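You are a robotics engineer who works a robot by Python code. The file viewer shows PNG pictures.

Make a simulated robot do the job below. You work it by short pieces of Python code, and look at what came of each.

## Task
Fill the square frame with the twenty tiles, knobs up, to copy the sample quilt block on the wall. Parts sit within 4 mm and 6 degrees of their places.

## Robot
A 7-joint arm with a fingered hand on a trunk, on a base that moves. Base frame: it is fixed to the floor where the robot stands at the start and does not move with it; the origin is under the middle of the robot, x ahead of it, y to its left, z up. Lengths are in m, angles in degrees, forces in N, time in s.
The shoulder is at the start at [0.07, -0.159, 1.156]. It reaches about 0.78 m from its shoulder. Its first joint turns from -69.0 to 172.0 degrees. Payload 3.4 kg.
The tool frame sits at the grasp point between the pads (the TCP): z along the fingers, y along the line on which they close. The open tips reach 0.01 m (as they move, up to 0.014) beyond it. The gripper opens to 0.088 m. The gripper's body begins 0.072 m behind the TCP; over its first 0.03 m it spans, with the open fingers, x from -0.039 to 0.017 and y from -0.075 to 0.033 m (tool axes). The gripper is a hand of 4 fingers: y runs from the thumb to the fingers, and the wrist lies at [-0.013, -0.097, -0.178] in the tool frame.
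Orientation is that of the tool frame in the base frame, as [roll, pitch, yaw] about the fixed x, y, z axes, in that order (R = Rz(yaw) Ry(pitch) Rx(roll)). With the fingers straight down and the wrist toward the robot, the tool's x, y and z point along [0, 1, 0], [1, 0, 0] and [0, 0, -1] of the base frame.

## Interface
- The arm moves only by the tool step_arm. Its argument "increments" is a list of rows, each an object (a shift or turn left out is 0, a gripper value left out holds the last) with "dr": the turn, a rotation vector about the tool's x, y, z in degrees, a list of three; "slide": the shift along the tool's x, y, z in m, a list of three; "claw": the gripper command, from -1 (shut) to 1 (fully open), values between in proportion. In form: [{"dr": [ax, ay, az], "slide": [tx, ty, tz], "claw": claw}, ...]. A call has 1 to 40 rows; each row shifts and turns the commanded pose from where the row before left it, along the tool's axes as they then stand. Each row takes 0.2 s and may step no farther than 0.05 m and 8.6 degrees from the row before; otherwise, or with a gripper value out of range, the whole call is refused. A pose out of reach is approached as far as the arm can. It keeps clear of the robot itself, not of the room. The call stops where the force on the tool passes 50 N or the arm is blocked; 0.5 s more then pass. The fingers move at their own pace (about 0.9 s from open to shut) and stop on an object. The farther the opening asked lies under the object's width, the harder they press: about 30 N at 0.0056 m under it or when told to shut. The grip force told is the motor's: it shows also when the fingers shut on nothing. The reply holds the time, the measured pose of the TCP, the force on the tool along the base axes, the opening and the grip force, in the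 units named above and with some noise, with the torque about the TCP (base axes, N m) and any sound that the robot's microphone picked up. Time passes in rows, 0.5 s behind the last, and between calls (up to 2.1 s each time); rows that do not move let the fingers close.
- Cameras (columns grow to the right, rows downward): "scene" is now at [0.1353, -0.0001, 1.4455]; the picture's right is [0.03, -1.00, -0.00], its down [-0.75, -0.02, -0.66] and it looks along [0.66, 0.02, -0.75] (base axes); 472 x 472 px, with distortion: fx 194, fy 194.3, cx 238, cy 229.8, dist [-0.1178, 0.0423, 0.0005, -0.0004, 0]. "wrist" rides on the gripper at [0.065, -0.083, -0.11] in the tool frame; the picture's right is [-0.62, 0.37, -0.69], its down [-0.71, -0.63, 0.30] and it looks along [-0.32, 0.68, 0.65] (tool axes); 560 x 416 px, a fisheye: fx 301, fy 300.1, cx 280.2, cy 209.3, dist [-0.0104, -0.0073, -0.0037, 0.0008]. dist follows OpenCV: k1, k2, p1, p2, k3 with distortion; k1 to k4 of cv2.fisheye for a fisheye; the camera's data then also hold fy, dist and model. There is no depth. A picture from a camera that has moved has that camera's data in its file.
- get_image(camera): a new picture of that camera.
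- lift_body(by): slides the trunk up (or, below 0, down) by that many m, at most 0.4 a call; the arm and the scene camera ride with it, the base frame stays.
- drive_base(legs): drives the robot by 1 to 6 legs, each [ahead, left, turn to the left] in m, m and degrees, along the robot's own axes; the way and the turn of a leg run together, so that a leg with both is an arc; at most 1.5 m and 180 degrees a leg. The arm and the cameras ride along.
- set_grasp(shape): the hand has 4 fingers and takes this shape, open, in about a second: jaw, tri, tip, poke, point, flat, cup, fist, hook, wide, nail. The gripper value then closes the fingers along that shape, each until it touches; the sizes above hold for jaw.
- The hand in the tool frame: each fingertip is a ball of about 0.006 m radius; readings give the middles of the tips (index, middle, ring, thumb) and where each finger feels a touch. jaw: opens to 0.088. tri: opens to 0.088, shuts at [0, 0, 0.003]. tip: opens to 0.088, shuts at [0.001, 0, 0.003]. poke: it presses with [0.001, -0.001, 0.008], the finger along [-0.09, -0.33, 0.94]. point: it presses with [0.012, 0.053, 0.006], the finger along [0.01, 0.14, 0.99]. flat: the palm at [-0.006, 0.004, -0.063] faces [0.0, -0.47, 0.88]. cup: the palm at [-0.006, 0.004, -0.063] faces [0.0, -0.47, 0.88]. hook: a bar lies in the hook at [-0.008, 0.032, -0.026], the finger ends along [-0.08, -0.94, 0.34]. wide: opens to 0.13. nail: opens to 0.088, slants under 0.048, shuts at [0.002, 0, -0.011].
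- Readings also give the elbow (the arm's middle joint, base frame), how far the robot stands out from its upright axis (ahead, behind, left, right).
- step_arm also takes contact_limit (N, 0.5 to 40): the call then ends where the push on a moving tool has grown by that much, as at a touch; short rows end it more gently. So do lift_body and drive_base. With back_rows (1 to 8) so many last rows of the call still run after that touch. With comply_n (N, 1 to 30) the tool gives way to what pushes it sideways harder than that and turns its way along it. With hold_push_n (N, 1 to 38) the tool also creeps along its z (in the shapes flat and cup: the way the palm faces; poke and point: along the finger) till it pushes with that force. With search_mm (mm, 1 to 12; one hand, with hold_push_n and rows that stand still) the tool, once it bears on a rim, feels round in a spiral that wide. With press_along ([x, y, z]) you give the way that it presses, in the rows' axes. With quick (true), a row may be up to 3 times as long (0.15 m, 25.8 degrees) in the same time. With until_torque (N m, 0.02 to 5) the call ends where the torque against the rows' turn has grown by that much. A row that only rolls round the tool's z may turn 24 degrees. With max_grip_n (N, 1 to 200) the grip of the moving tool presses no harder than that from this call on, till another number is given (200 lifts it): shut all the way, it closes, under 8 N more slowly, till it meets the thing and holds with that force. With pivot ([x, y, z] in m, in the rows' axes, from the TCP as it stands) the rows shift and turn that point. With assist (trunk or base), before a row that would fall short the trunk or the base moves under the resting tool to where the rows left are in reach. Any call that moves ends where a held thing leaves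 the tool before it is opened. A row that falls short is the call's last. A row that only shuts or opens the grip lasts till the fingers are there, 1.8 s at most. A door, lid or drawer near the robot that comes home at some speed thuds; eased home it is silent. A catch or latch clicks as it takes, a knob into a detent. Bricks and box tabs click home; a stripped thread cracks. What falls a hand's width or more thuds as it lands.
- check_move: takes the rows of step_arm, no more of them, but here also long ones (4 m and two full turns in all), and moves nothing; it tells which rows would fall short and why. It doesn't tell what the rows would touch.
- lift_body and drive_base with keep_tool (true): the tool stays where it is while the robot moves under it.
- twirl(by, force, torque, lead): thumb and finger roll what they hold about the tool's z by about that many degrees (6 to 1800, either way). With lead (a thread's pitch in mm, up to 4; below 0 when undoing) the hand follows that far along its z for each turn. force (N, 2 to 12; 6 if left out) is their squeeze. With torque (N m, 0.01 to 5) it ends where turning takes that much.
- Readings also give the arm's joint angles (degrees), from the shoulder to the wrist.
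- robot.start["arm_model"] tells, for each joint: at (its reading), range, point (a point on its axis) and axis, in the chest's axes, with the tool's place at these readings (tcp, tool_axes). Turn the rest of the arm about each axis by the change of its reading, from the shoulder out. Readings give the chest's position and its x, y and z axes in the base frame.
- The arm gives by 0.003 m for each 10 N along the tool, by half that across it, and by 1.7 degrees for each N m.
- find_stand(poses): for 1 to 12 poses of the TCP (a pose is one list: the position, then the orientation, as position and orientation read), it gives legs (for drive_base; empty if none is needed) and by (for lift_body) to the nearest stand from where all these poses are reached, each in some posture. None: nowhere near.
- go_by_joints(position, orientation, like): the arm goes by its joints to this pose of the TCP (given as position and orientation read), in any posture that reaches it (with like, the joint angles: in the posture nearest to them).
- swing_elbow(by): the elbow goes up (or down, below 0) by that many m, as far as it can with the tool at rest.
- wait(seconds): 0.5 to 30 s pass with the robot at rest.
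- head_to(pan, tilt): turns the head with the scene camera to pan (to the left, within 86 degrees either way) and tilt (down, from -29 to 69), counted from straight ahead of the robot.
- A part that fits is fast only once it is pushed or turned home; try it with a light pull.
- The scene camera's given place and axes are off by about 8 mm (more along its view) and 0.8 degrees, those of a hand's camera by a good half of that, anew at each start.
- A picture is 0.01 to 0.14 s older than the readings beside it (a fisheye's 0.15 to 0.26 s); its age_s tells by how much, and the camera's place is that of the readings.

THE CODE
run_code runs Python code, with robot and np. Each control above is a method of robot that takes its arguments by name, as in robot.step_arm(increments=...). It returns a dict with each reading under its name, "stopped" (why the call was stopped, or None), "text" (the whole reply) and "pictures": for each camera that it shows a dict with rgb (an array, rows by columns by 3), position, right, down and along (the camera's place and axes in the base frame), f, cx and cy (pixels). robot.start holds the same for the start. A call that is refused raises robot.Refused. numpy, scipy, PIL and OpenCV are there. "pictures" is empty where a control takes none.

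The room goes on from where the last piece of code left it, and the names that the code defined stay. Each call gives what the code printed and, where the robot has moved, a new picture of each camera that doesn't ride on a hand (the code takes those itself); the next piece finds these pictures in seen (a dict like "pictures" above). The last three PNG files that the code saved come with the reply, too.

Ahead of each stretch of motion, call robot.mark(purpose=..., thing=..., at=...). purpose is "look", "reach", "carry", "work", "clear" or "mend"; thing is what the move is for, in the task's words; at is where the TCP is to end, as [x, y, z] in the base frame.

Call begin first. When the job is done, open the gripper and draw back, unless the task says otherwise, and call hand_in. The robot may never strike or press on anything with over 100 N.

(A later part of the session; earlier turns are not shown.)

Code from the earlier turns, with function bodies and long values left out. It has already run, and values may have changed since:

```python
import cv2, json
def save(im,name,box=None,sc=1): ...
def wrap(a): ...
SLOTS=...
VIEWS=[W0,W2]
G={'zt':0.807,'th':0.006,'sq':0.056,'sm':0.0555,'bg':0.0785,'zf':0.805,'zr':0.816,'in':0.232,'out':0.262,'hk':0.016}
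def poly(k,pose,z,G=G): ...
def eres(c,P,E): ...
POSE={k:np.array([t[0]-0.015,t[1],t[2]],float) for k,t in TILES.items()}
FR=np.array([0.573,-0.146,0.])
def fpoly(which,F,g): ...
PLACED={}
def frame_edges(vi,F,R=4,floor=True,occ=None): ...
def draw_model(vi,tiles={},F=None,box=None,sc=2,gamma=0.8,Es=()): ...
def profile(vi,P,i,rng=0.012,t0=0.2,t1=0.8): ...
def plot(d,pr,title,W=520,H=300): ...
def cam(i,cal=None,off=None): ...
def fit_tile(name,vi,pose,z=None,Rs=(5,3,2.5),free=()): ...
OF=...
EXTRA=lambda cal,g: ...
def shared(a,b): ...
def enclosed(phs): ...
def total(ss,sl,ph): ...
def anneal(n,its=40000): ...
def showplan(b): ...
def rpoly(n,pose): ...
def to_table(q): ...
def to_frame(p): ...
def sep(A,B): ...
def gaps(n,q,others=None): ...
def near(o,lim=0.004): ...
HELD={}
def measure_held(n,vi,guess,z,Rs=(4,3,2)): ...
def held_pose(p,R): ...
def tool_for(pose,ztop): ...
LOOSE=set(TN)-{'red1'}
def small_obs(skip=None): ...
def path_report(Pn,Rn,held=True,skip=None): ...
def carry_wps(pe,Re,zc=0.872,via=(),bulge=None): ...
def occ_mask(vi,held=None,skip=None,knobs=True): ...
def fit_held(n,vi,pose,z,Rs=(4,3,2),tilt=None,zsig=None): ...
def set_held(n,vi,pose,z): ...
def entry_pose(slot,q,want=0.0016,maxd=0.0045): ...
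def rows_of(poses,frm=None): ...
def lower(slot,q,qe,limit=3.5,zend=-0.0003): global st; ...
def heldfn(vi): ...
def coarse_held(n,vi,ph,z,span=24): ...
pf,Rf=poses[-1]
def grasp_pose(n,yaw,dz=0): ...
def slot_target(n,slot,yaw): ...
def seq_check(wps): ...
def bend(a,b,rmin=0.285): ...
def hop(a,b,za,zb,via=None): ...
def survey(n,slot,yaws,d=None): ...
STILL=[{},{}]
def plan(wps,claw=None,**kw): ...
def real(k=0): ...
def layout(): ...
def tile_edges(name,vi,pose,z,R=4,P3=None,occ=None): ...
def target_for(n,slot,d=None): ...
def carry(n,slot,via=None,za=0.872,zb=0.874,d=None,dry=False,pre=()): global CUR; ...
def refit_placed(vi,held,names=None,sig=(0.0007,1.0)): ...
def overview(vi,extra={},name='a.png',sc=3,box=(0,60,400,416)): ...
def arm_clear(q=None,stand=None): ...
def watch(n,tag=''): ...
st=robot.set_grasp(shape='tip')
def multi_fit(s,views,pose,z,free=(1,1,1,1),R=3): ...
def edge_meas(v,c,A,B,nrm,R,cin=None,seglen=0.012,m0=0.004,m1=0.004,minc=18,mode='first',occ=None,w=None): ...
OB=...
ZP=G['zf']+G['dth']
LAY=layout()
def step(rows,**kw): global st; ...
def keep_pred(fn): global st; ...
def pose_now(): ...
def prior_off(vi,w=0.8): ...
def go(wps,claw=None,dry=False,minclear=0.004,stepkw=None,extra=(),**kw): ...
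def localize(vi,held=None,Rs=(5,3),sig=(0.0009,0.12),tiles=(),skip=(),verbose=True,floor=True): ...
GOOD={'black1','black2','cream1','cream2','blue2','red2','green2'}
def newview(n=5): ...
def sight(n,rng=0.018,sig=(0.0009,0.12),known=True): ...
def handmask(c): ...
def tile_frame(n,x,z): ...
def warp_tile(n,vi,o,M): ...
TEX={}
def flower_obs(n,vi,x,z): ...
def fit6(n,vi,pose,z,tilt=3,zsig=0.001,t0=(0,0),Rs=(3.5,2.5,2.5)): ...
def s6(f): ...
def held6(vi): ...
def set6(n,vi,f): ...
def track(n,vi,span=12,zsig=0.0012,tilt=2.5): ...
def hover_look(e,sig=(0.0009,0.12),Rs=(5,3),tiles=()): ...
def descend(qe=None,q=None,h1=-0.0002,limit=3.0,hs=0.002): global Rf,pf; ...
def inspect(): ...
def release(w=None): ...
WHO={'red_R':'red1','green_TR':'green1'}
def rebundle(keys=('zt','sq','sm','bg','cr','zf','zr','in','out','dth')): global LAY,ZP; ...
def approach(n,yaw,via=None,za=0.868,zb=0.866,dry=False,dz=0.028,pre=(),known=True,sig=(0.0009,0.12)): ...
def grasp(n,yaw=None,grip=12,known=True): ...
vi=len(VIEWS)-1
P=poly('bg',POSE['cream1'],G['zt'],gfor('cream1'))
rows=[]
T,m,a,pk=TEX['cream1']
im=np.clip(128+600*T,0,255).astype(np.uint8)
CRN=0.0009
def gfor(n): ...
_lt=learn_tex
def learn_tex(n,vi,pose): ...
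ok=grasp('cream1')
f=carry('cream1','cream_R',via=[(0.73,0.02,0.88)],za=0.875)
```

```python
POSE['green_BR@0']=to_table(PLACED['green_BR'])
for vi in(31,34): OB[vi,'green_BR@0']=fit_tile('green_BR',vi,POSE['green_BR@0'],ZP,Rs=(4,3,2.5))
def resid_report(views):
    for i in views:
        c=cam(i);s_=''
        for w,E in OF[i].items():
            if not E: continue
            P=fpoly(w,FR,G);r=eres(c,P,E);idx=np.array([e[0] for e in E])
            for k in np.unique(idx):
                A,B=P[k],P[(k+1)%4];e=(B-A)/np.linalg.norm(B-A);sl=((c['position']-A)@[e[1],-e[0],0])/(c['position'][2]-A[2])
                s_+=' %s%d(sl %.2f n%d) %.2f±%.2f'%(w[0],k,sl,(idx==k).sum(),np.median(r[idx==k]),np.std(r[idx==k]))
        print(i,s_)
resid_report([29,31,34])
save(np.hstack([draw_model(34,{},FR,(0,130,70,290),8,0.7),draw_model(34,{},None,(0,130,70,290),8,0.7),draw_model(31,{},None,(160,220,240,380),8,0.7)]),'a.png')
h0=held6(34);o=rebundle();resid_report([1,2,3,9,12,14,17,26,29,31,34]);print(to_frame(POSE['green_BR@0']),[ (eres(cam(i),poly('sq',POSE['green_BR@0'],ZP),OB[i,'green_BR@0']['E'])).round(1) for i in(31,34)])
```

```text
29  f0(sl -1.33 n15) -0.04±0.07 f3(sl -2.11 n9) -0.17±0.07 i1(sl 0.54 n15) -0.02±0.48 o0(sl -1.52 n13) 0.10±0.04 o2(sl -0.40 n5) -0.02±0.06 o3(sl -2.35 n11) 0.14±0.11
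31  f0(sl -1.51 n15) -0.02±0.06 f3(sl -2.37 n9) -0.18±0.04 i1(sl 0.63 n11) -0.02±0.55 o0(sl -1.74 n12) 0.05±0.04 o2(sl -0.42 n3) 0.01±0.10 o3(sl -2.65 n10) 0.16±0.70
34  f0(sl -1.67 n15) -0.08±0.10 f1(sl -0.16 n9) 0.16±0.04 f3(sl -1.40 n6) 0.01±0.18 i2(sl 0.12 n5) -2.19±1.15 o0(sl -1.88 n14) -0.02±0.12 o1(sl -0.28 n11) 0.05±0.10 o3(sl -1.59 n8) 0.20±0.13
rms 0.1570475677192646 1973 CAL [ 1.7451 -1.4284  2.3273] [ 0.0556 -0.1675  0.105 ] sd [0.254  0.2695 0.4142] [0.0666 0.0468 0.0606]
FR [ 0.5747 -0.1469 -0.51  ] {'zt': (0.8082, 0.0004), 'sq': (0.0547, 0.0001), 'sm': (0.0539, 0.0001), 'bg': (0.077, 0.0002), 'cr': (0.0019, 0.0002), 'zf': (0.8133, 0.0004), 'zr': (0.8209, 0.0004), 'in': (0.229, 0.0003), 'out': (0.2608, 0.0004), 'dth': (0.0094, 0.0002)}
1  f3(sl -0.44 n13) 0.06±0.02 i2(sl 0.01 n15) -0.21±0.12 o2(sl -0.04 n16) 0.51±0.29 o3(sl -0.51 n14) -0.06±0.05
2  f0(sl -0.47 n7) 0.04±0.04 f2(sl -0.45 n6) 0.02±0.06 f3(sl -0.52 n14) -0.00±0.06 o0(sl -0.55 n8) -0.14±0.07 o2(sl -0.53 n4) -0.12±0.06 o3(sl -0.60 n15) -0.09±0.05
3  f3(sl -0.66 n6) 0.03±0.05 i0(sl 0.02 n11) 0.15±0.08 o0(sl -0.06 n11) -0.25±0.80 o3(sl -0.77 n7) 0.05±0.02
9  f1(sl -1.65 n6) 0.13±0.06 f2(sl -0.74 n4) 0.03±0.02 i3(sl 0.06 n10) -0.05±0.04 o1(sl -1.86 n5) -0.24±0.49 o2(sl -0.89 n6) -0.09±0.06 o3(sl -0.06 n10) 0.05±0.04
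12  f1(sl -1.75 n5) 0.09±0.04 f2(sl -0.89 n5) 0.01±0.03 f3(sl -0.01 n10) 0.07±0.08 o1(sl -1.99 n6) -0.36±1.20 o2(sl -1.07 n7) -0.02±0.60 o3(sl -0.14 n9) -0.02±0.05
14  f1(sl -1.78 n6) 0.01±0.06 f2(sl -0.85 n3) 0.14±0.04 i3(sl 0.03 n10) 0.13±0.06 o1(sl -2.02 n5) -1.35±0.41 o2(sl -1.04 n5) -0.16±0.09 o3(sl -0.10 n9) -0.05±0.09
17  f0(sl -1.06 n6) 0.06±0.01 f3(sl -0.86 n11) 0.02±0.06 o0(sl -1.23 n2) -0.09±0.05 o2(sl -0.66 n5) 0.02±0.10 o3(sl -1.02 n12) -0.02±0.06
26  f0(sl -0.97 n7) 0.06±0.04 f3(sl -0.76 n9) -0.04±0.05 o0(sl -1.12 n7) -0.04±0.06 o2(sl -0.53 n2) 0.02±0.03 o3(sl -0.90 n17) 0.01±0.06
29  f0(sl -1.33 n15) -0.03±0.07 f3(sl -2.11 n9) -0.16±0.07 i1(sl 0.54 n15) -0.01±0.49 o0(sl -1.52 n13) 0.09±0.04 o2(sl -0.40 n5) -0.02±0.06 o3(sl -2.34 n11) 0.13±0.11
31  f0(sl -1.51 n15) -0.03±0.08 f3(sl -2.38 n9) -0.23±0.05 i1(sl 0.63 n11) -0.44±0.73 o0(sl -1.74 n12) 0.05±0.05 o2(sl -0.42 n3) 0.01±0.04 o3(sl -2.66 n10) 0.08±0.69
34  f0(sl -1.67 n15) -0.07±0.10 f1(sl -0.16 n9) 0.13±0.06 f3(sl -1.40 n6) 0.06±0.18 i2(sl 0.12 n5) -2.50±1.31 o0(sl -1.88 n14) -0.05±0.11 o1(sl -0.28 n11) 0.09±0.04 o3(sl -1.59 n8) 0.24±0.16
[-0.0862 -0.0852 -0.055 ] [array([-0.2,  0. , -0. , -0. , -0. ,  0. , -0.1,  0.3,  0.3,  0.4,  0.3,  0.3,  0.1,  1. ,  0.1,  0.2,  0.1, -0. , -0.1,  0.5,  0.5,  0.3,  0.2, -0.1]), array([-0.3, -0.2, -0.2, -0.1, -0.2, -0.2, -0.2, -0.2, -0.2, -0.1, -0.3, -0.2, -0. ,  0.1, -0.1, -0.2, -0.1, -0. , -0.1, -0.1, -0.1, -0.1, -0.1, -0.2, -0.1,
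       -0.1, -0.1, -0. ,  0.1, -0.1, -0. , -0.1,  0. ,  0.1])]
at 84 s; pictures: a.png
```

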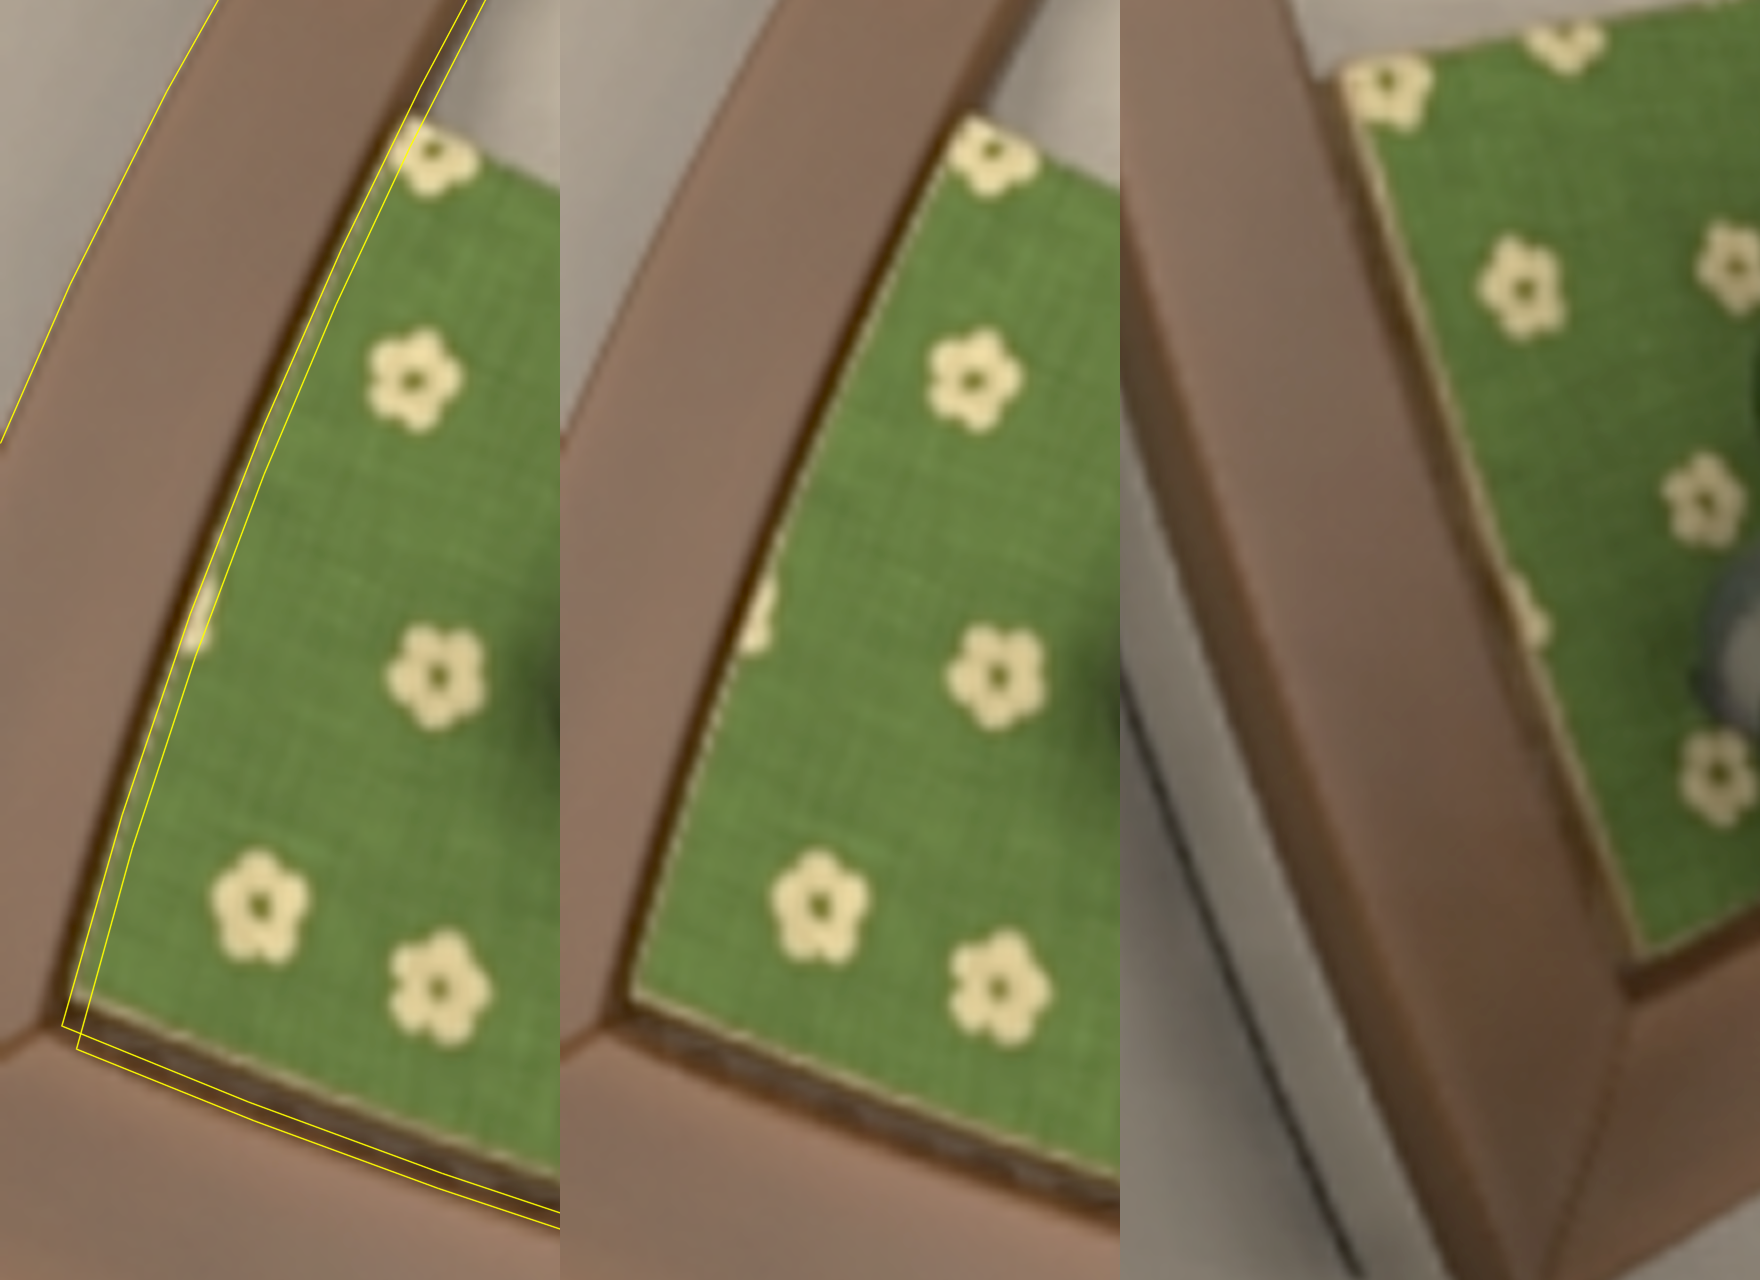

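```python
_fe=frame_edges
def frame_edges(vi,F,R=4,floor=True,occ=None):
    out=_fe(vi,F,R,floor,occ);polys=[rpoly(s,to_table(q)) for s,q in PLACED.items()]
    if HELD:
        ph,zh,_=held6(vi)
        if zh-ZP<0.03: polys.append(rpoly(HELD['name'],ph))
    P=fpoly('itop',F,G)
    def free(e):
        X=P[e[0]]*(1-e[1])+P[(e[0]+1)%4]*e[1]
        return all(cv2.pointPolygonTest((q*1000).astype(np.float32),(float(X[0]*1000),float(X[1]*1000)),True)<-9 for q in polys)
    out['itop']=[e for e in out['itop'] if free(e)];return out
for vi in(29,31,34): OF[vi]=frame_edges(vi,FR,3,occ=occ_mask(vi,heldfn(34)() if vi==34 else None)) if vi==34 else {**OF[vi],'itop':[e for e in OF[vi]['itop'] if e[1]<0.68]}
o=rebundle()
for s in('red_R','green_TR','green_BR'): PLACED[s]=to_frame(POSE[s+'@0'])
print(PLACED);f=track('cream1',34)
def align(h=0.011):
    global pf,Rf
    n,slot=CUR['n'],CUR['slot'];CUR['q']=target_for(n,slot,CUR['d']);CUR['qe']=entry_pose(slot,CUR['q'])
    pf,Rf=tool_for(to_table(CUR['qe']),ZP+h);rows,_,_=plan([(pf,Rf)],vmax=0.006,wmax=3,ease=(0.6,0.4))
    assert robot.check_move(increments=rows).get('would fall short') is None
    step(rows+STILL,contact_limit=3);f=hover_look((pf,Rf));qq=to_frame(np.r_[f['o'][:2],f['x'][2]])
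    print('vs entry',(wrap(qq-CUR['qe'])*[1000,1000,1]).round(2),'corner heights',((f['P'][:,2]-ZP)*1000).round(1),near(gaps(slot,qq)));return f
f=align(0.0115)
```

```text
rms 0.1554715653197228 1968 CAL [ 1.7327 -1.4212  2.3187] [ 0.0572 -0.1626  0.1089] sd [0.2541 0.2696 0.4143] [0.0666 0.0469 0.0607]
FR [ 0.5747 -0.1469 -0.5127] {'zt': (0.8082, 0.0004), 'sq': (0.0547, 0.0001), 'sm': (0.054, 0.0001), 'bg': (0.077, 0.0002), 'cr': (0.0019, 0.0002), 'zf': (0.8133, 0.0004), 'zr': (0.8209, 0.0004), 'in': (0.229, 0.0003), 'out': (0.2608, 0.0004), 'dth': (0.0093, 0.0002)}
{'red_R': array([ 0.0381, -0.0763, 45.375 ]), 'green_TR': array([ 0.0862, -0.086 , -0.0677]), 'green_BR': array([-0.0862, -0.0853, -0.0527])}
in hand: shift [-0. -0. -0.] tilt change [-0.  0.] dz 0.0 tilt [-3.6  2.7] sd [0.2 0.2 0.2] edges 28/32 flowers 17 rms 0.15 height 15.1
t 85.9 p [ 0.577  -0.2377  0.8469] yaw 64.58 z [ 0.05   0.065 -0.997] F [-0.2, 0.0, -0.8] w 0.0047 g 5.3 q [156.0, 60.0, -38.1, 97.8, 16.0, -47.8, -138.5]  
    {'mean force': [0.08, -0.14, -0.2], 'touch': [[0.0008, 0.0044, 0.004], None, None, [0.0012, -0.0067, 0.0029]], "joints allow a turn about the tool's z of": [50.0, -120.0]}
view 35 vs prior [-0.3 -0.4 -0.7] [-0.   -0.05  0.03] nF [29, 0, 33] nT 34 mad 0.09
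in hand: shift [ 0.1 -0.   0.3] tilt change [-0.  0.] dz -0.1 tilt [-0.1 -0. ] sd [0.2 0.2 0.2] edges 30/32 flowers 16 rms 0.14 height 10.6
refit {'green_BR': ([-0.1, -0.0, -0.0], 34, 34)}
target [ 0.     -0.0953 90.    ] {'wR': 0.6, 'red_R': 0.74, 'green_TR': 2.34, 'green_BR': 2.52} entry [-1.2  0.7  0. ] {'wR': 1.25, 'red_R': 1.12, 'green_TR': 3.55, 'green_BR': 1.31}
vs entry [-0.09 -0.68  0.26] corner heights [10.5 10.5 10.6] {'wR': 0.32, 'red_R': 1.78, 'green_TR': 3.56, 'green_BR': 1.51}
at 86 s; pictures: scene, a.png
```

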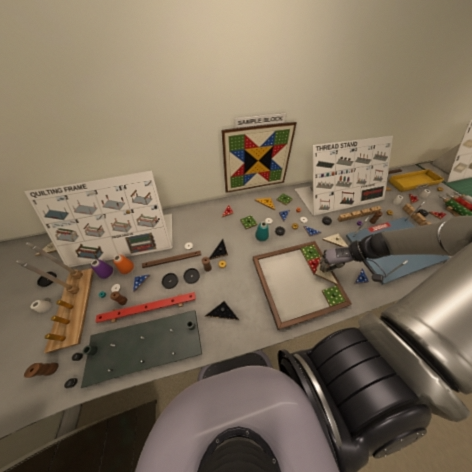

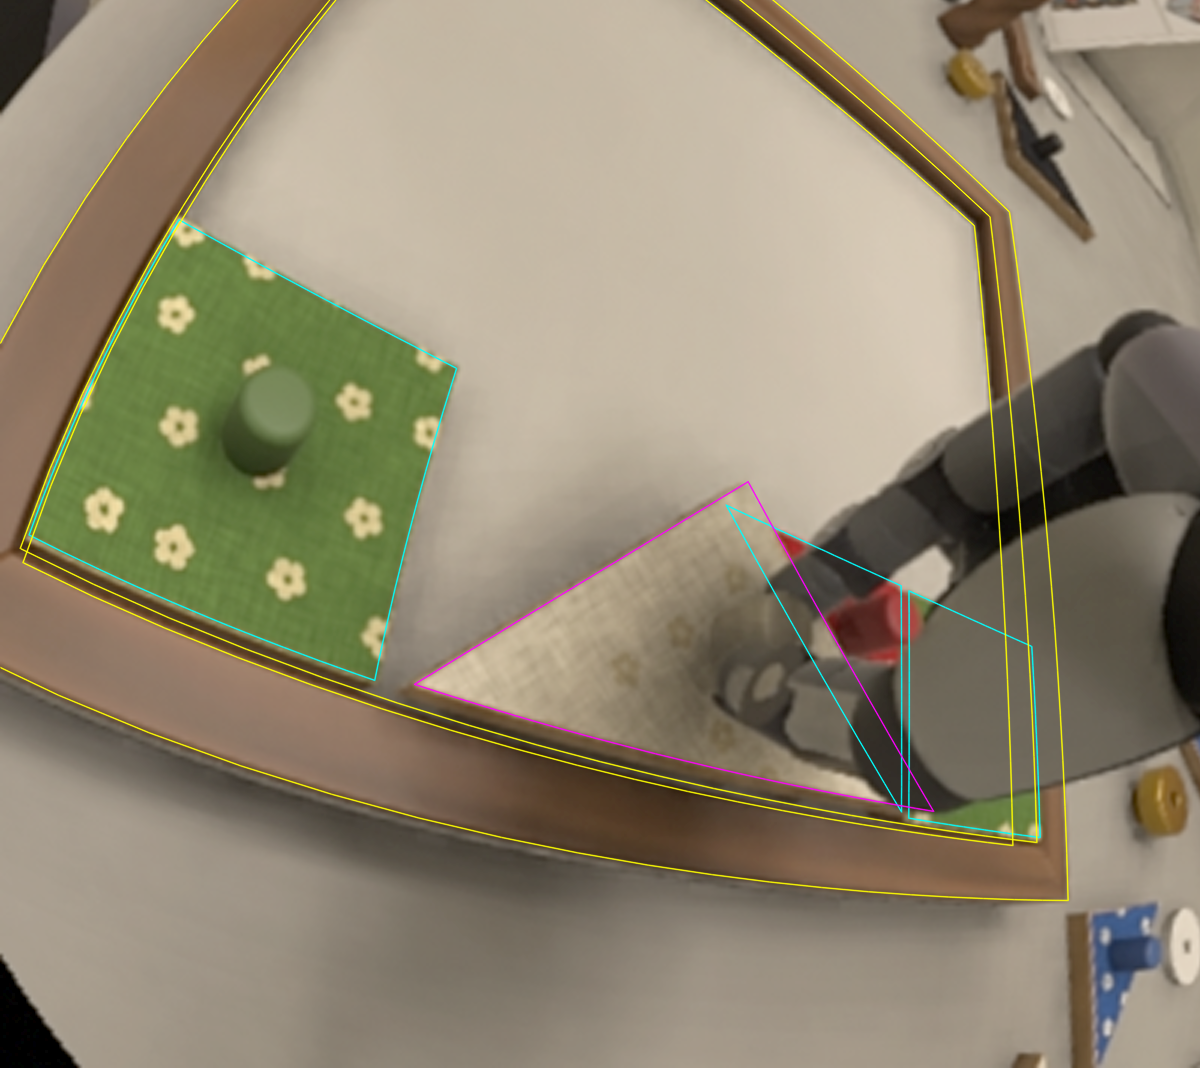

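```python
def overshoot(q,qe,a=0.0003):
    d=q[:2]-qe[:2];L=np.linalg.norm(d);return q+np.r_[d/L*a if L>0.0006 else 0*d,0]
f=descend(q=overshoot(CUR['q'],CUR['qe']))
```

```text
t 87.9 p [ 0.5768 -0.2349  0.8361] yaw 64.58 z [ 0.05   0.065 -0.997] F [-0.8, -0.2, 2.5] w 0.0047 g 5.5 q [153.9, 61.8, -36.1, 96.5, 15.0, -47.1, -138.3]  
    {'mean force': [0.88, 0.33, 1.34], 'touch': [[0.0005, 0.0038, 0.0041], None, None, [0.0007, -0.0073, 0.0027]], "joints allow a turn about the tool's z of": [50.0, -120.0]}
view 36 vs prior [-0.9 -0.1  0.3] [ 0.03 -0.03  0.13] nF [28, 0, 30] nT 39 mad 0.07
in hand: shift [ 0.  -0.1  0.1] tilt change [ 0.1 -0.1] dz 0.5 tilt [ 0.  -0.2] sd [0.2 0.3 0.2] edges 32/33 flowers 14 rms 0.14 height 0.8
tool err [-0.9  0.1  0.5] corner heights [0.8 0.7 1. ] ERR [-0.55 -0.11  0.38] {'wR': 0.12, 'red_R': 1.36, 'green_TR': 2.77, 'green_BR': 2.22}
at 88 s; pictures: scene, b.png
```

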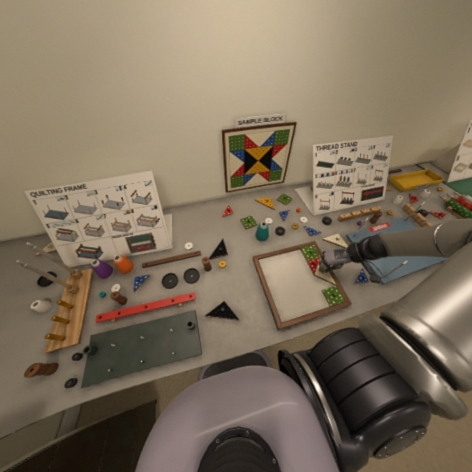

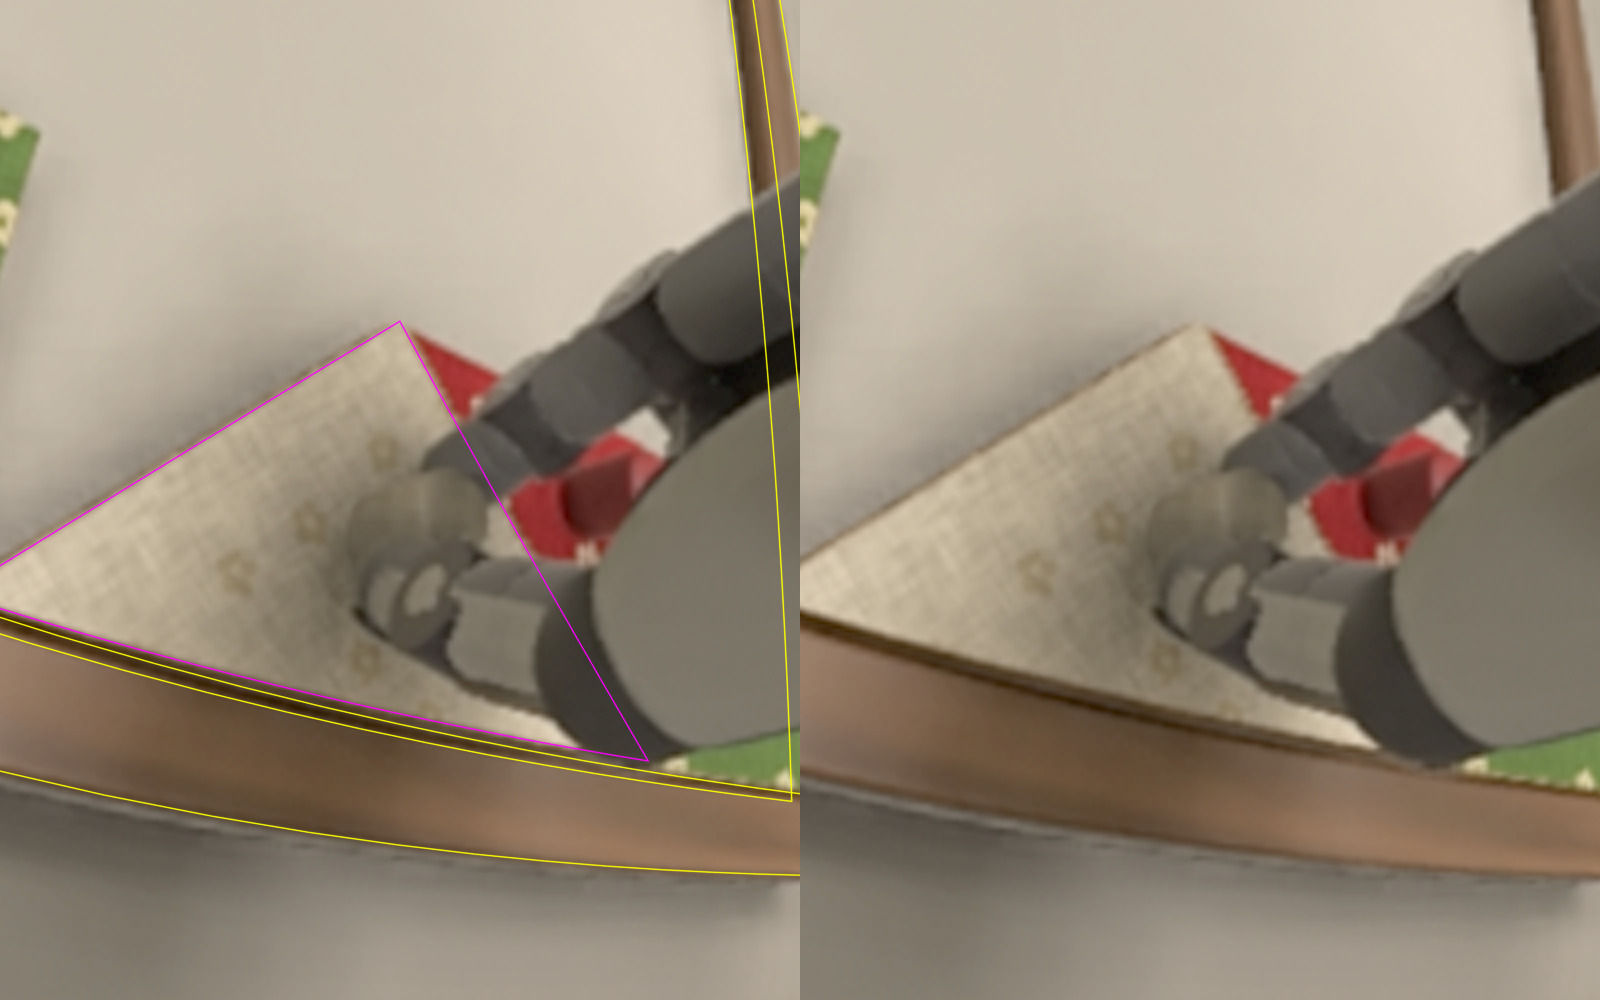

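```python
f=release()
print(st['text'])
import inspect as _insp
names=[k for k,v in globals().items() if callable(v) and getattr(v,'__module__',None) in (None,'__main__',globals().get('__name__')) and hasattr(v,'__code__')]
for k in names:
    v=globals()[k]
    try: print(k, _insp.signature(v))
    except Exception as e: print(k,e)
```

```text
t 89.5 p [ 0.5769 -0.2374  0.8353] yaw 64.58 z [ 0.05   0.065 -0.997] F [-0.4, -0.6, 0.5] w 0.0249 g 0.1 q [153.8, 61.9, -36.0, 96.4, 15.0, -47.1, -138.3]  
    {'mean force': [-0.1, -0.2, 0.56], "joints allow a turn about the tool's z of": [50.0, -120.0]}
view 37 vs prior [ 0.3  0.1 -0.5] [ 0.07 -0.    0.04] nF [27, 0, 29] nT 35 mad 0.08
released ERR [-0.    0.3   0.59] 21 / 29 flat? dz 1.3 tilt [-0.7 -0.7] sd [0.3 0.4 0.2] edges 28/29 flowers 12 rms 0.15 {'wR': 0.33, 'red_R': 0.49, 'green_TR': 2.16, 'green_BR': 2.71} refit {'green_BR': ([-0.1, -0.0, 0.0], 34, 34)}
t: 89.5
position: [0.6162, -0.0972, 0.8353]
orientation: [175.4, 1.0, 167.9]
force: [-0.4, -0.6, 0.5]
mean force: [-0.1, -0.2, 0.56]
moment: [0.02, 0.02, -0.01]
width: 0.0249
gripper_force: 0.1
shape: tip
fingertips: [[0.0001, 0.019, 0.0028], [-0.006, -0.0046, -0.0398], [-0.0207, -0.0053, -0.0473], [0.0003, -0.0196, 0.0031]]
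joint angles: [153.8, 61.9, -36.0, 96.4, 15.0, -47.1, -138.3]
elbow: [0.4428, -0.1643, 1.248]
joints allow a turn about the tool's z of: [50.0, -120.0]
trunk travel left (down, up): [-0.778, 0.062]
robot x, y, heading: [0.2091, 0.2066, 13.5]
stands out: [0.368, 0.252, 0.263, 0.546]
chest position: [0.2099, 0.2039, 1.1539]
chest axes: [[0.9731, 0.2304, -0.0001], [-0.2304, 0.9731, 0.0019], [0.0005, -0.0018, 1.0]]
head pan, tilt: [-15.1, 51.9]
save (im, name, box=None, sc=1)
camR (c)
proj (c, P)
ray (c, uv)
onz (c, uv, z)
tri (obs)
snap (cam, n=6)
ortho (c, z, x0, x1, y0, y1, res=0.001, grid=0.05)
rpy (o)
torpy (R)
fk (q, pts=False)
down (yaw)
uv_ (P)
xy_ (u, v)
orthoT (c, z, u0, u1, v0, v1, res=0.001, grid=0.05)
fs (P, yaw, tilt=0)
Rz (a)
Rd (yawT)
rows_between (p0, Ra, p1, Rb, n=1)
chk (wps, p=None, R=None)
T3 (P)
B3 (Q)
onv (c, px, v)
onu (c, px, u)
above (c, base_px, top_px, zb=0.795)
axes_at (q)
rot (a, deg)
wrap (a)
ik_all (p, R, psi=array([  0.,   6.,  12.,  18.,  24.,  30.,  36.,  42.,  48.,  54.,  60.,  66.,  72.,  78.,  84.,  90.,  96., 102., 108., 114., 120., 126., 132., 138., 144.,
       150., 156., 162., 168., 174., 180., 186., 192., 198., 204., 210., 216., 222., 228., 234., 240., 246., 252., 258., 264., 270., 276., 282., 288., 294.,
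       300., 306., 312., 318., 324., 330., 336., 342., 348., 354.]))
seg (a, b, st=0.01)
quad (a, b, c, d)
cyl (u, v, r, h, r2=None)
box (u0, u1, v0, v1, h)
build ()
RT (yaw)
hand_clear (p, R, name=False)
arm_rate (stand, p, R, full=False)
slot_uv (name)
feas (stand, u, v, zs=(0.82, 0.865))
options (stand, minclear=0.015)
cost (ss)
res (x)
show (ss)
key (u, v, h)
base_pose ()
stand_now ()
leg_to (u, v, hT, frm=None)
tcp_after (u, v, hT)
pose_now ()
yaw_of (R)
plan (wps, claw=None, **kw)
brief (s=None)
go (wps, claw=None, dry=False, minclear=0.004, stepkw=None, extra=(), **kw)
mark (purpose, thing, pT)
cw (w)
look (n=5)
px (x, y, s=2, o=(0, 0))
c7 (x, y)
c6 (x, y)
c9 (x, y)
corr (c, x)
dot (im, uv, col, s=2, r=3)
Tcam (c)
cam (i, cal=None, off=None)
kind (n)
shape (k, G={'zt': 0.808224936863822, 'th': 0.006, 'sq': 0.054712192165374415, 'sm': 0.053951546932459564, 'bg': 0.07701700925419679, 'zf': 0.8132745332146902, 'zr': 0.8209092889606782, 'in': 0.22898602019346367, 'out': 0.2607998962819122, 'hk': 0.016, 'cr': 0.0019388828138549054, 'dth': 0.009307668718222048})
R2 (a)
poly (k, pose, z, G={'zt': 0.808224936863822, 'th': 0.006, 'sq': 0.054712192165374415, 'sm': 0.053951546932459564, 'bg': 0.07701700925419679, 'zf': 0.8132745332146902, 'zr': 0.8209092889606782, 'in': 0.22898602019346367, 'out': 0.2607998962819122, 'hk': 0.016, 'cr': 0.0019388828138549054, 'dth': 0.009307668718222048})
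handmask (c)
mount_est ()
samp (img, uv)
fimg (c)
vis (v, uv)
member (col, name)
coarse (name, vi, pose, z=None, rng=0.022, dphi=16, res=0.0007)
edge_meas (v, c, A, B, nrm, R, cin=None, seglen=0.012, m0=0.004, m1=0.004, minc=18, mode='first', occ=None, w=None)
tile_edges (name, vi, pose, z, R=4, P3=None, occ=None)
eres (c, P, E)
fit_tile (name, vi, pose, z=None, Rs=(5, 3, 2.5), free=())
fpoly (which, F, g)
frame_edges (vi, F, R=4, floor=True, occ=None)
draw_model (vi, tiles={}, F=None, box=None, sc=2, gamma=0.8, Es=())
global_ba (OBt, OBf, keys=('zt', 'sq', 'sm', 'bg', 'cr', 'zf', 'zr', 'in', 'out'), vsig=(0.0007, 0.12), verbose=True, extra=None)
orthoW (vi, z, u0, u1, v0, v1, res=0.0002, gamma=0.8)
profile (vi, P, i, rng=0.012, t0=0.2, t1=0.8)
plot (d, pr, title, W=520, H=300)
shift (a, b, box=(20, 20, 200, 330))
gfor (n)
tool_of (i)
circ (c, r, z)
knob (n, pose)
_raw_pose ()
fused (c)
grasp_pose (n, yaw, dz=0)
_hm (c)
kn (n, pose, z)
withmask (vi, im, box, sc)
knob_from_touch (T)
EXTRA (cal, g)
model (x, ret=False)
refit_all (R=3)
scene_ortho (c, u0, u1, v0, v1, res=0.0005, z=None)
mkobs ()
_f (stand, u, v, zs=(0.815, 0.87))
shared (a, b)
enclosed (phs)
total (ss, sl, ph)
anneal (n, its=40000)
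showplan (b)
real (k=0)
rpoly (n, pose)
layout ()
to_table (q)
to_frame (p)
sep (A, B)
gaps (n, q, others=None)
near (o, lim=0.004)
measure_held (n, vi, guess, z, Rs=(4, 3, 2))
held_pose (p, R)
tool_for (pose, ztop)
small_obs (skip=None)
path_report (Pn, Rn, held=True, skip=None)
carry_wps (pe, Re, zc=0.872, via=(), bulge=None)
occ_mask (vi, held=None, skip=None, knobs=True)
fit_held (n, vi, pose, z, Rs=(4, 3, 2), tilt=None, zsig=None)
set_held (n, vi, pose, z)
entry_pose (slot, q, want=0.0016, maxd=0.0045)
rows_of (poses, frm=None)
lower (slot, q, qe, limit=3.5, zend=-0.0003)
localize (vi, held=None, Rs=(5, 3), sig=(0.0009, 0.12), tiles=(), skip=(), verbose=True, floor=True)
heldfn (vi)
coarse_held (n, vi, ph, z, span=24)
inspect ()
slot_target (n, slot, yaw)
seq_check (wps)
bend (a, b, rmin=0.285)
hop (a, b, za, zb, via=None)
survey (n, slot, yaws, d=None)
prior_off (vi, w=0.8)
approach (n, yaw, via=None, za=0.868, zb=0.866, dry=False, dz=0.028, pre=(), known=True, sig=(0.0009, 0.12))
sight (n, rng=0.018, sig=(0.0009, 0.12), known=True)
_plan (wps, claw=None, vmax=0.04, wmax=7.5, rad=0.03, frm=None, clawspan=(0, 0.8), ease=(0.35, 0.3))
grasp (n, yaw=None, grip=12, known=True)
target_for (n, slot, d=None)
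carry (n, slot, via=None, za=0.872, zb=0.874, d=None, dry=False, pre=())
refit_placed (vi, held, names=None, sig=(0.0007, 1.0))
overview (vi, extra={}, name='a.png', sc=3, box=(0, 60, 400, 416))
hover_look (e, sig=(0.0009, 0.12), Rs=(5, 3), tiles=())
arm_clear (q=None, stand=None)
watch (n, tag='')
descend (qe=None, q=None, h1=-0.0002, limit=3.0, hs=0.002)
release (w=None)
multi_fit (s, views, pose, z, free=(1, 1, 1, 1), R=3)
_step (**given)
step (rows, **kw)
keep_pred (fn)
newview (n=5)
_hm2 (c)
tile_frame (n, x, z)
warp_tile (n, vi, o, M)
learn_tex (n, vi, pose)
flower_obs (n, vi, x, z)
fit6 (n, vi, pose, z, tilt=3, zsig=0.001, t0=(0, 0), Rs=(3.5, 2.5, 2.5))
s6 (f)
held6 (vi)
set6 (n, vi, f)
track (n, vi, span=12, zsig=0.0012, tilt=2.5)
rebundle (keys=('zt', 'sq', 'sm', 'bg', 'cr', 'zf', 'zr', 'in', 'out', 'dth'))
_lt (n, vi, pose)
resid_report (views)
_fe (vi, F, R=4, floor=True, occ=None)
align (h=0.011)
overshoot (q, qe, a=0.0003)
at 90 s; pictures: scene, a.png
```

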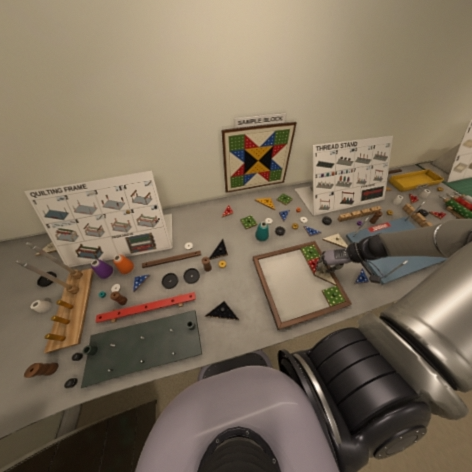

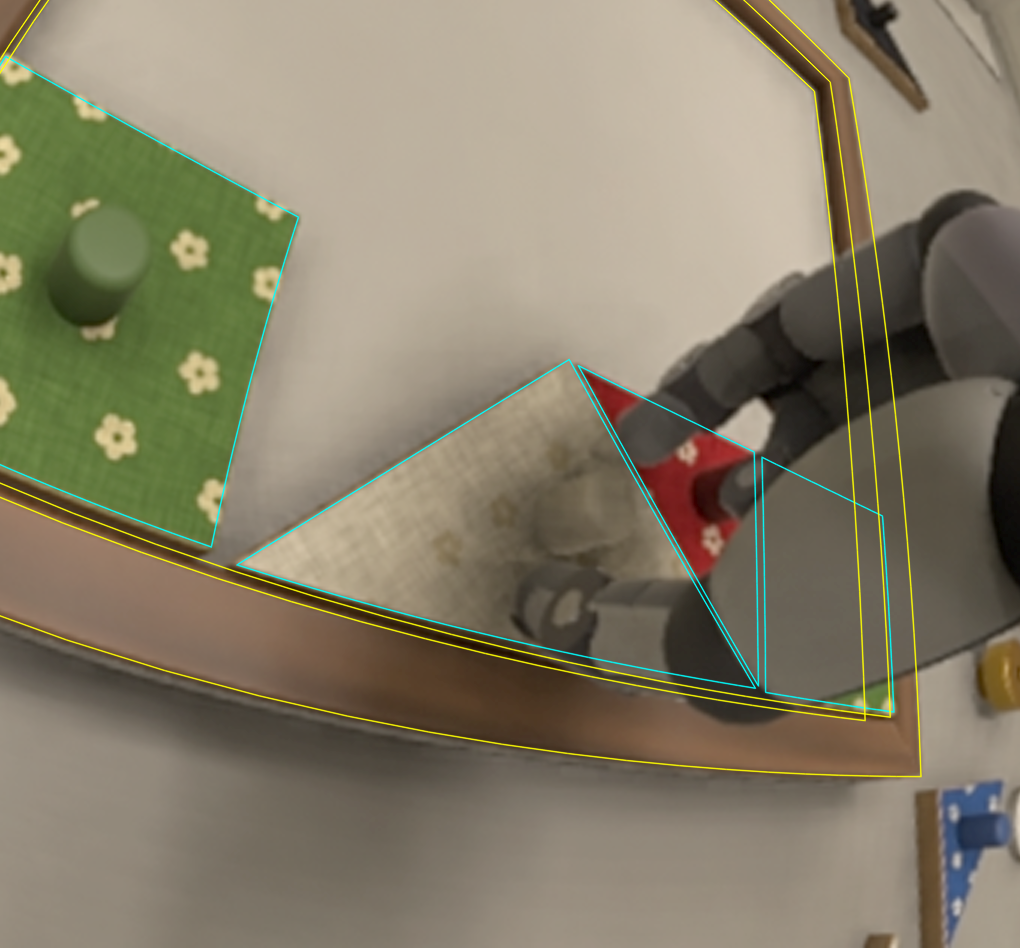

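```python
import linecache
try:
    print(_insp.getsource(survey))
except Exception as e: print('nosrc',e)
print(PLACED, WHO)
print(LAY)
print(SLOTS)
print(POSE)
print(GOOD, LOOSE)
for n,s,y in [('green3','green_TL',range(-100,61,20)),('blue2','blue_R',range(-100,61,20)),('blue3','blue_T',range(-100,31,20)),('cream2','cream_L',range(-70,0,15))]:
    print(n,s); survey(n,s,list(y))
```

```text
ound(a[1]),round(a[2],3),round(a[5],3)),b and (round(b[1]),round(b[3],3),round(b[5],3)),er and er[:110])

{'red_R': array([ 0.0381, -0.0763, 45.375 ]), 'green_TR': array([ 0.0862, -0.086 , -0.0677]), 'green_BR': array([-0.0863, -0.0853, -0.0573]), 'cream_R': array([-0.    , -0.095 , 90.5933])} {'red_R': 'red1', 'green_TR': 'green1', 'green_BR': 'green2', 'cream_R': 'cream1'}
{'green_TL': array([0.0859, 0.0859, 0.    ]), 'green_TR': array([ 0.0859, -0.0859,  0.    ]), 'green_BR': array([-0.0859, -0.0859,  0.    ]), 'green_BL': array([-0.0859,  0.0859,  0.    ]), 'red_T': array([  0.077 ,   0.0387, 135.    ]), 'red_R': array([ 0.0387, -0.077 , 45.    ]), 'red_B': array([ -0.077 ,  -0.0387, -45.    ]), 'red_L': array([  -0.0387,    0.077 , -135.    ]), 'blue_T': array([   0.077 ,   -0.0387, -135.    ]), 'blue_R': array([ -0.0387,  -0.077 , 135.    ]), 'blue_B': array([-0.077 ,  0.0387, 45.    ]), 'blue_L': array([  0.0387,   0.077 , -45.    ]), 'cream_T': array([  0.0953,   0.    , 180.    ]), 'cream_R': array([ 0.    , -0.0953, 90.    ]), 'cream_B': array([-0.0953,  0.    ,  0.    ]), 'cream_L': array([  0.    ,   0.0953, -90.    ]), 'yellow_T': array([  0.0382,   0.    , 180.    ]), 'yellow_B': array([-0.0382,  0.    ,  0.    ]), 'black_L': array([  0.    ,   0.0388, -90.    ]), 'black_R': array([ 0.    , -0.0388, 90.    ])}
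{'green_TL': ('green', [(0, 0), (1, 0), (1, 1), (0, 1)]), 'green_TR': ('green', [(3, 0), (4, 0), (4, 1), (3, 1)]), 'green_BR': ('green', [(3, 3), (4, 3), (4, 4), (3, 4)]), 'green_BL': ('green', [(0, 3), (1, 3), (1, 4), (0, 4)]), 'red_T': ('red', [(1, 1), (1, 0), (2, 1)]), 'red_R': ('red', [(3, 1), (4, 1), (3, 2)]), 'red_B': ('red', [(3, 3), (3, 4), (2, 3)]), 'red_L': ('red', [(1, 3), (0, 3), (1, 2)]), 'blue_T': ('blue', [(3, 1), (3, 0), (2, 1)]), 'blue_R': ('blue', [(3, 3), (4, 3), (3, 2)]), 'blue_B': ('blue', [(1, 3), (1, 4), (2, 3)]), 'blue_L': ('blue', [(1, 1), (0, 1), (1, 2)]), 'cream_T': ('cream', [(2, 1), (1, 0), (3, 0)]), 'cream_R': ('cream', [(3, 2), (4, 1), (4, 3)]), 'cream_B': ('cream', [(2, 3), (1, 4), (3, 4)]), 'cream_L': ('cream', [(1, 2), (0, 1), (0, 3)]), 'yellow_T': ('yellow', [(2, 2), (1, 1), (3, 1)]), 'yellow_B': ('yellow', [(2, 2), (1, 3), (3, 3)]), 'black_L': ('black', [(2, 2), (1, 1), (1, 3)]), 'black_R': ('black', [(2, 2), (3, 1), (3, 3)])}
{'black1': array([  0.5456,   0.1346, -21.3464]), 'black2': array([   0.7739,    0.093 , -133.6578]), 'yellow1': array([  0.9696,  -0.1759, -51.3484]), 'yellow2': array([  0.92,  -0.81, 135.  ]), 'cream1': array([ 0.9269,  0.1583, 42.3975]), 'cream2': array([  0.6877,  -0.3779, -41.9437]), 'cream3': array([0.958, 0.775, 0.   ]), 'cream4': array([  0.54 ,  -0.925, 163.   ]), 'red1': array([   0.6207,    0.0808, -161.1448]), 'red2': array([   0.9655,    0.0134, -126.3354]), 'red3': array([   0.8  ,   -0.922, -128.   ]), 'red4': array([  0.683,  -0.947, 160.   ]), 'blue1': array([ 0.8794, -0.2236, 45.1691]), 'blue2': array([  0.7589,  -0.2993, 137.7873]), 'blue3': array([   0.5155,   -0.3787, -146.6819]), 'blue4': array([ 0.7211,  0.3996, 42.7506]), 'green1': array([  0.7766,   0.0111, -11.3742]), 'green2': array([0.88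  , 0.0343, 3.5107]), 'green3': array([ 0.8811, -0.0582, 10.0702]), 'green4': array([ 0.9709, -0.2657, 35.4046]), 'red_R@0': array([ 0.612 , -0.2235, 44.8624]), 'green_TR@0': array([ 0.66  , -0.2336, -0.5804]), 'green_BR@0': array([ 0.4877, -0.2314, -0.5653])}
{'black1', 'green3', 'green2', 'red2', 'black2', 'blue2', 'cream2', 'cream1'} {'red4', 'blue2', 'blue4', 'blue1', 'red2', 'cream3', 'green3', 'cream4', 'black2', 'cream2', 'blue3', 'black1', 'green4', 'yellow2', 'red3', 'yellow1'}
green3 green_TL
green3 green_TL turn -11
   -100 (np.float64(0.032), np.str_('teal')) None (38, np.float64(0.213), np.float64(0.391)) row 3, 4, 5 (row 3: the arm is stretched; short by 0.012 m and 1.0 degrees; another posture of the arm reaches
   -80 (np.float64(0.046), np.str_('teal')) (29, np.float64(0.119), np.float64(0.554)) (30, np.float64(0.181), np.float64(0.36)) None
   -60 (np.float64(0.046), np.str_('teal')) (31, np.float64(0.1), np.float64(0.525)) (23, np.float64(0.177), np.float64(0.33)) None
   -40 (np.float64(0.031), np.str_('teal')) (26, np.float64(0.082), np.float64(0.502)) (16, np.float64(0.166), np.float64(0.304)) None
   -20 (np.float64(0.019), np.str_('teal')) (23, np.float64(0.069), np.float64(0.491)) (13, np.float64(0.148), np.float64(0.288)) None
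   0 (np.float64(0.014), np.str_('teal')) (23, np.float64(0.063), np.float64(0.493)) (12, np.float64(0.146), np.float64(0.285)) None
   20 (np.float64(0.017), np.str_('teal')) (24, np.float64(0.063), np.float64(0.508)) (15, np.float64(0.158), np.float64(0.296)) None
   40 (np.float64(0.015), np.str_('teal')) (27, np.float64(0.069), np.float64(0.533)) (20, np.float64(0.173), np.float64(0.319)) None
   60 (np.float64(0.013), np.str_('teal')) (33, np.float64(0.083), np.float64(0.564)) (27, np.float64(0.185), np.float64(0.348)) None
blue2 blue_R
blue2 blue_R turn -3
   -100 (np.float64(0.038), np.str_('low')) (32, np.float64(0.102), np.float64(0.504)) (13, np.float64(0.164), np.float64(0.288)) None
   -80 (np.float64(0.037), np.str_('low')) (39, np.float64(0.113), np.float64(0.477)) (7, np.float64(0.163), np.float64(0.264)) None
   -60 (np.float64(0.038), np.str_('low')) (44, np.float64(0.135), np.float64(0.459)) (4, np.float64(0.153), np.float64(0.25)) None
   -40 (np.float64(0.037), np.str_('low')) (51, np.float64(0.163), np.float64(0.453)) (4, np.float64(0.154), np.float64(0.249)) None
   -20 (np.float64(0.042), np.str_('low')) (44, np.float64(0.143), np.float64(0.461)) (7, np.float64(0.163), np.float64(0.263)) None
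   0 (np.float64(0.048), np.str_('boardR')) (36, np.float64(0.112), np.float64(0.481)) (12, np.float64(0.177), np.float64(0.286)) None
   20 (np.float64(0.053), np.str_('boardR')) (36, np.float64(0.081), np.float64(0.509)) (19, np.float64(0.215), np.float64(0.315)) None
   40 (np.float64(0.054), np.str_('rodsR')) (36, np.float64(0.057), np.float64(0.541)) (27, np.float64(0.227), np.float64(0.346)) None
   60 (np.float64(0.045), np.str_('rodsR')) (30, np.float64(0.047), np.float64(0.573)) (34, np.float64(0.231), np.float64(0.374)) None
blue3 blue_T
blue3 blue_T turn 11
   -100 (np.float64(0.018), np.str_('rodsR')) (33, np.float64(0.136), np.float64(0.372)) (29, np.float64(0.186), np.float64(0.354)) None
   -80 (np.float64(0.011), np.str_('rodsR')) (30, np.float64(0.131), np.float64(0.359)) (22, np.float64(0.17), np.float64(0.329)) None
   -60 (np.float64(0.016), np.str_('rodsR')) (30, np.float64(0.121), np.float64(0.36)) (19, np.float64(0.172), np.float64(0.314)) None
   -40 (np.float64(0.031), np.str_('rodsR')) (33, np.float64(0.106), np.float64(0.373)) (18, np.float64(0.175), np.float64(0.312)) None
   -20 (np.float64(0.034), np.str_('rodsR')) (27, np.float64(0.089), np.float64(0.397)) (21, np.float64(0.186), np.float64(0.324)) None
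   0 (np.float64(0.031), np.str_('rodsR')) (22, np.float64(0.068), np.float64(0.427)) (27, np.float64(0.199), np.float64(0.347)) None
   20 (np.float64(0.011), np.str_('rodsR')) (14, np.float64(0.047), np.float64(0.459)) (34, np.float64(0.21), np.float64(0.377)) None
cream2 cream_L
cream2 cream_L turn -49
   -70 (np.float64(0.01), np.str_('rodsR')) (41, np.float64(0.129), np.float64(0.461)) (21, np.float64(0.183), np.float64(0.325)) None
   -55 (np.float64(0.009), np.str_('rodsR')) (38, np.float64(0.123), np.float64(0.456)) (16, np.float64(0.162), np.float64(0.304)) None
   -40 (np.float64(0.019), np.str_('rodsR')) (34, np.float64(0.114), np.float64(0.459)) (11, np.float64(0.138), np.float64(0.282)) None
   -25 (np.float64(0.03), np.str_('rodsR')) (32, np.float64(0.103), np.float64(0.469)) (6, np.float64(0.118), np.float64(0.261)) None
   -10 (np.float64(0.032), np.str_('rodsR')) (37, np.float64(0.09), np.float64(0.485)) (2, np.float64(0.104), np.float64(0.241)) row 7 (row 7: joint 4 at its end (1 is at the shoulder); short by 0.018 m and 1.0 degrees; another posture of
at 90 s; pictures: scene
```

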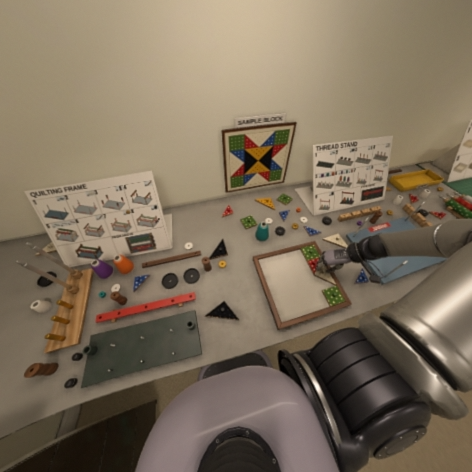

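```python
approach('blue2',30,dry=True)
f=approach('blue2',30)
```

```text
([10, 10, 19, 24, 26, 30, 38, 45, 53, 51], np.float64(9.8))
rows 9 clear (np.float64(0.069), np.str_('boardR'), 9) short None
t 92.0 p [ 0.7596 -0.2976  0.8482] yaw 29.90 z [-0.002  0.003 -1.   ] F [-0.4, -0.3, -0.2] w 0.0241 g 0.1 q [116.7, 50.4, -3.5, 63.1, 30.2, -41.0, -101.8]  
    {'mean force': [0.4, -0.13, 0.07], "joints allow a turn about the tool's z of": [170.0, -30.0]}
('elbow', array([ 0.492, -0.224,  1.21 ]), 'fore 0.086 rodsR', 'upper 0.300')
view 38 vs prior [ 1.5  0.3 -0.2] [-0.04 -0.07 -0.08] nF [6, 0, 12] nT 34 mad 0.10
seen blue2 [  0.7591  -0.2987 137.969 ] moved [0.2 0.6 0.2] score 0.82 22 / 22 3 size ratio 1.010
flowers (4, 4)
at 92 s; pictures: scene, a.png
```

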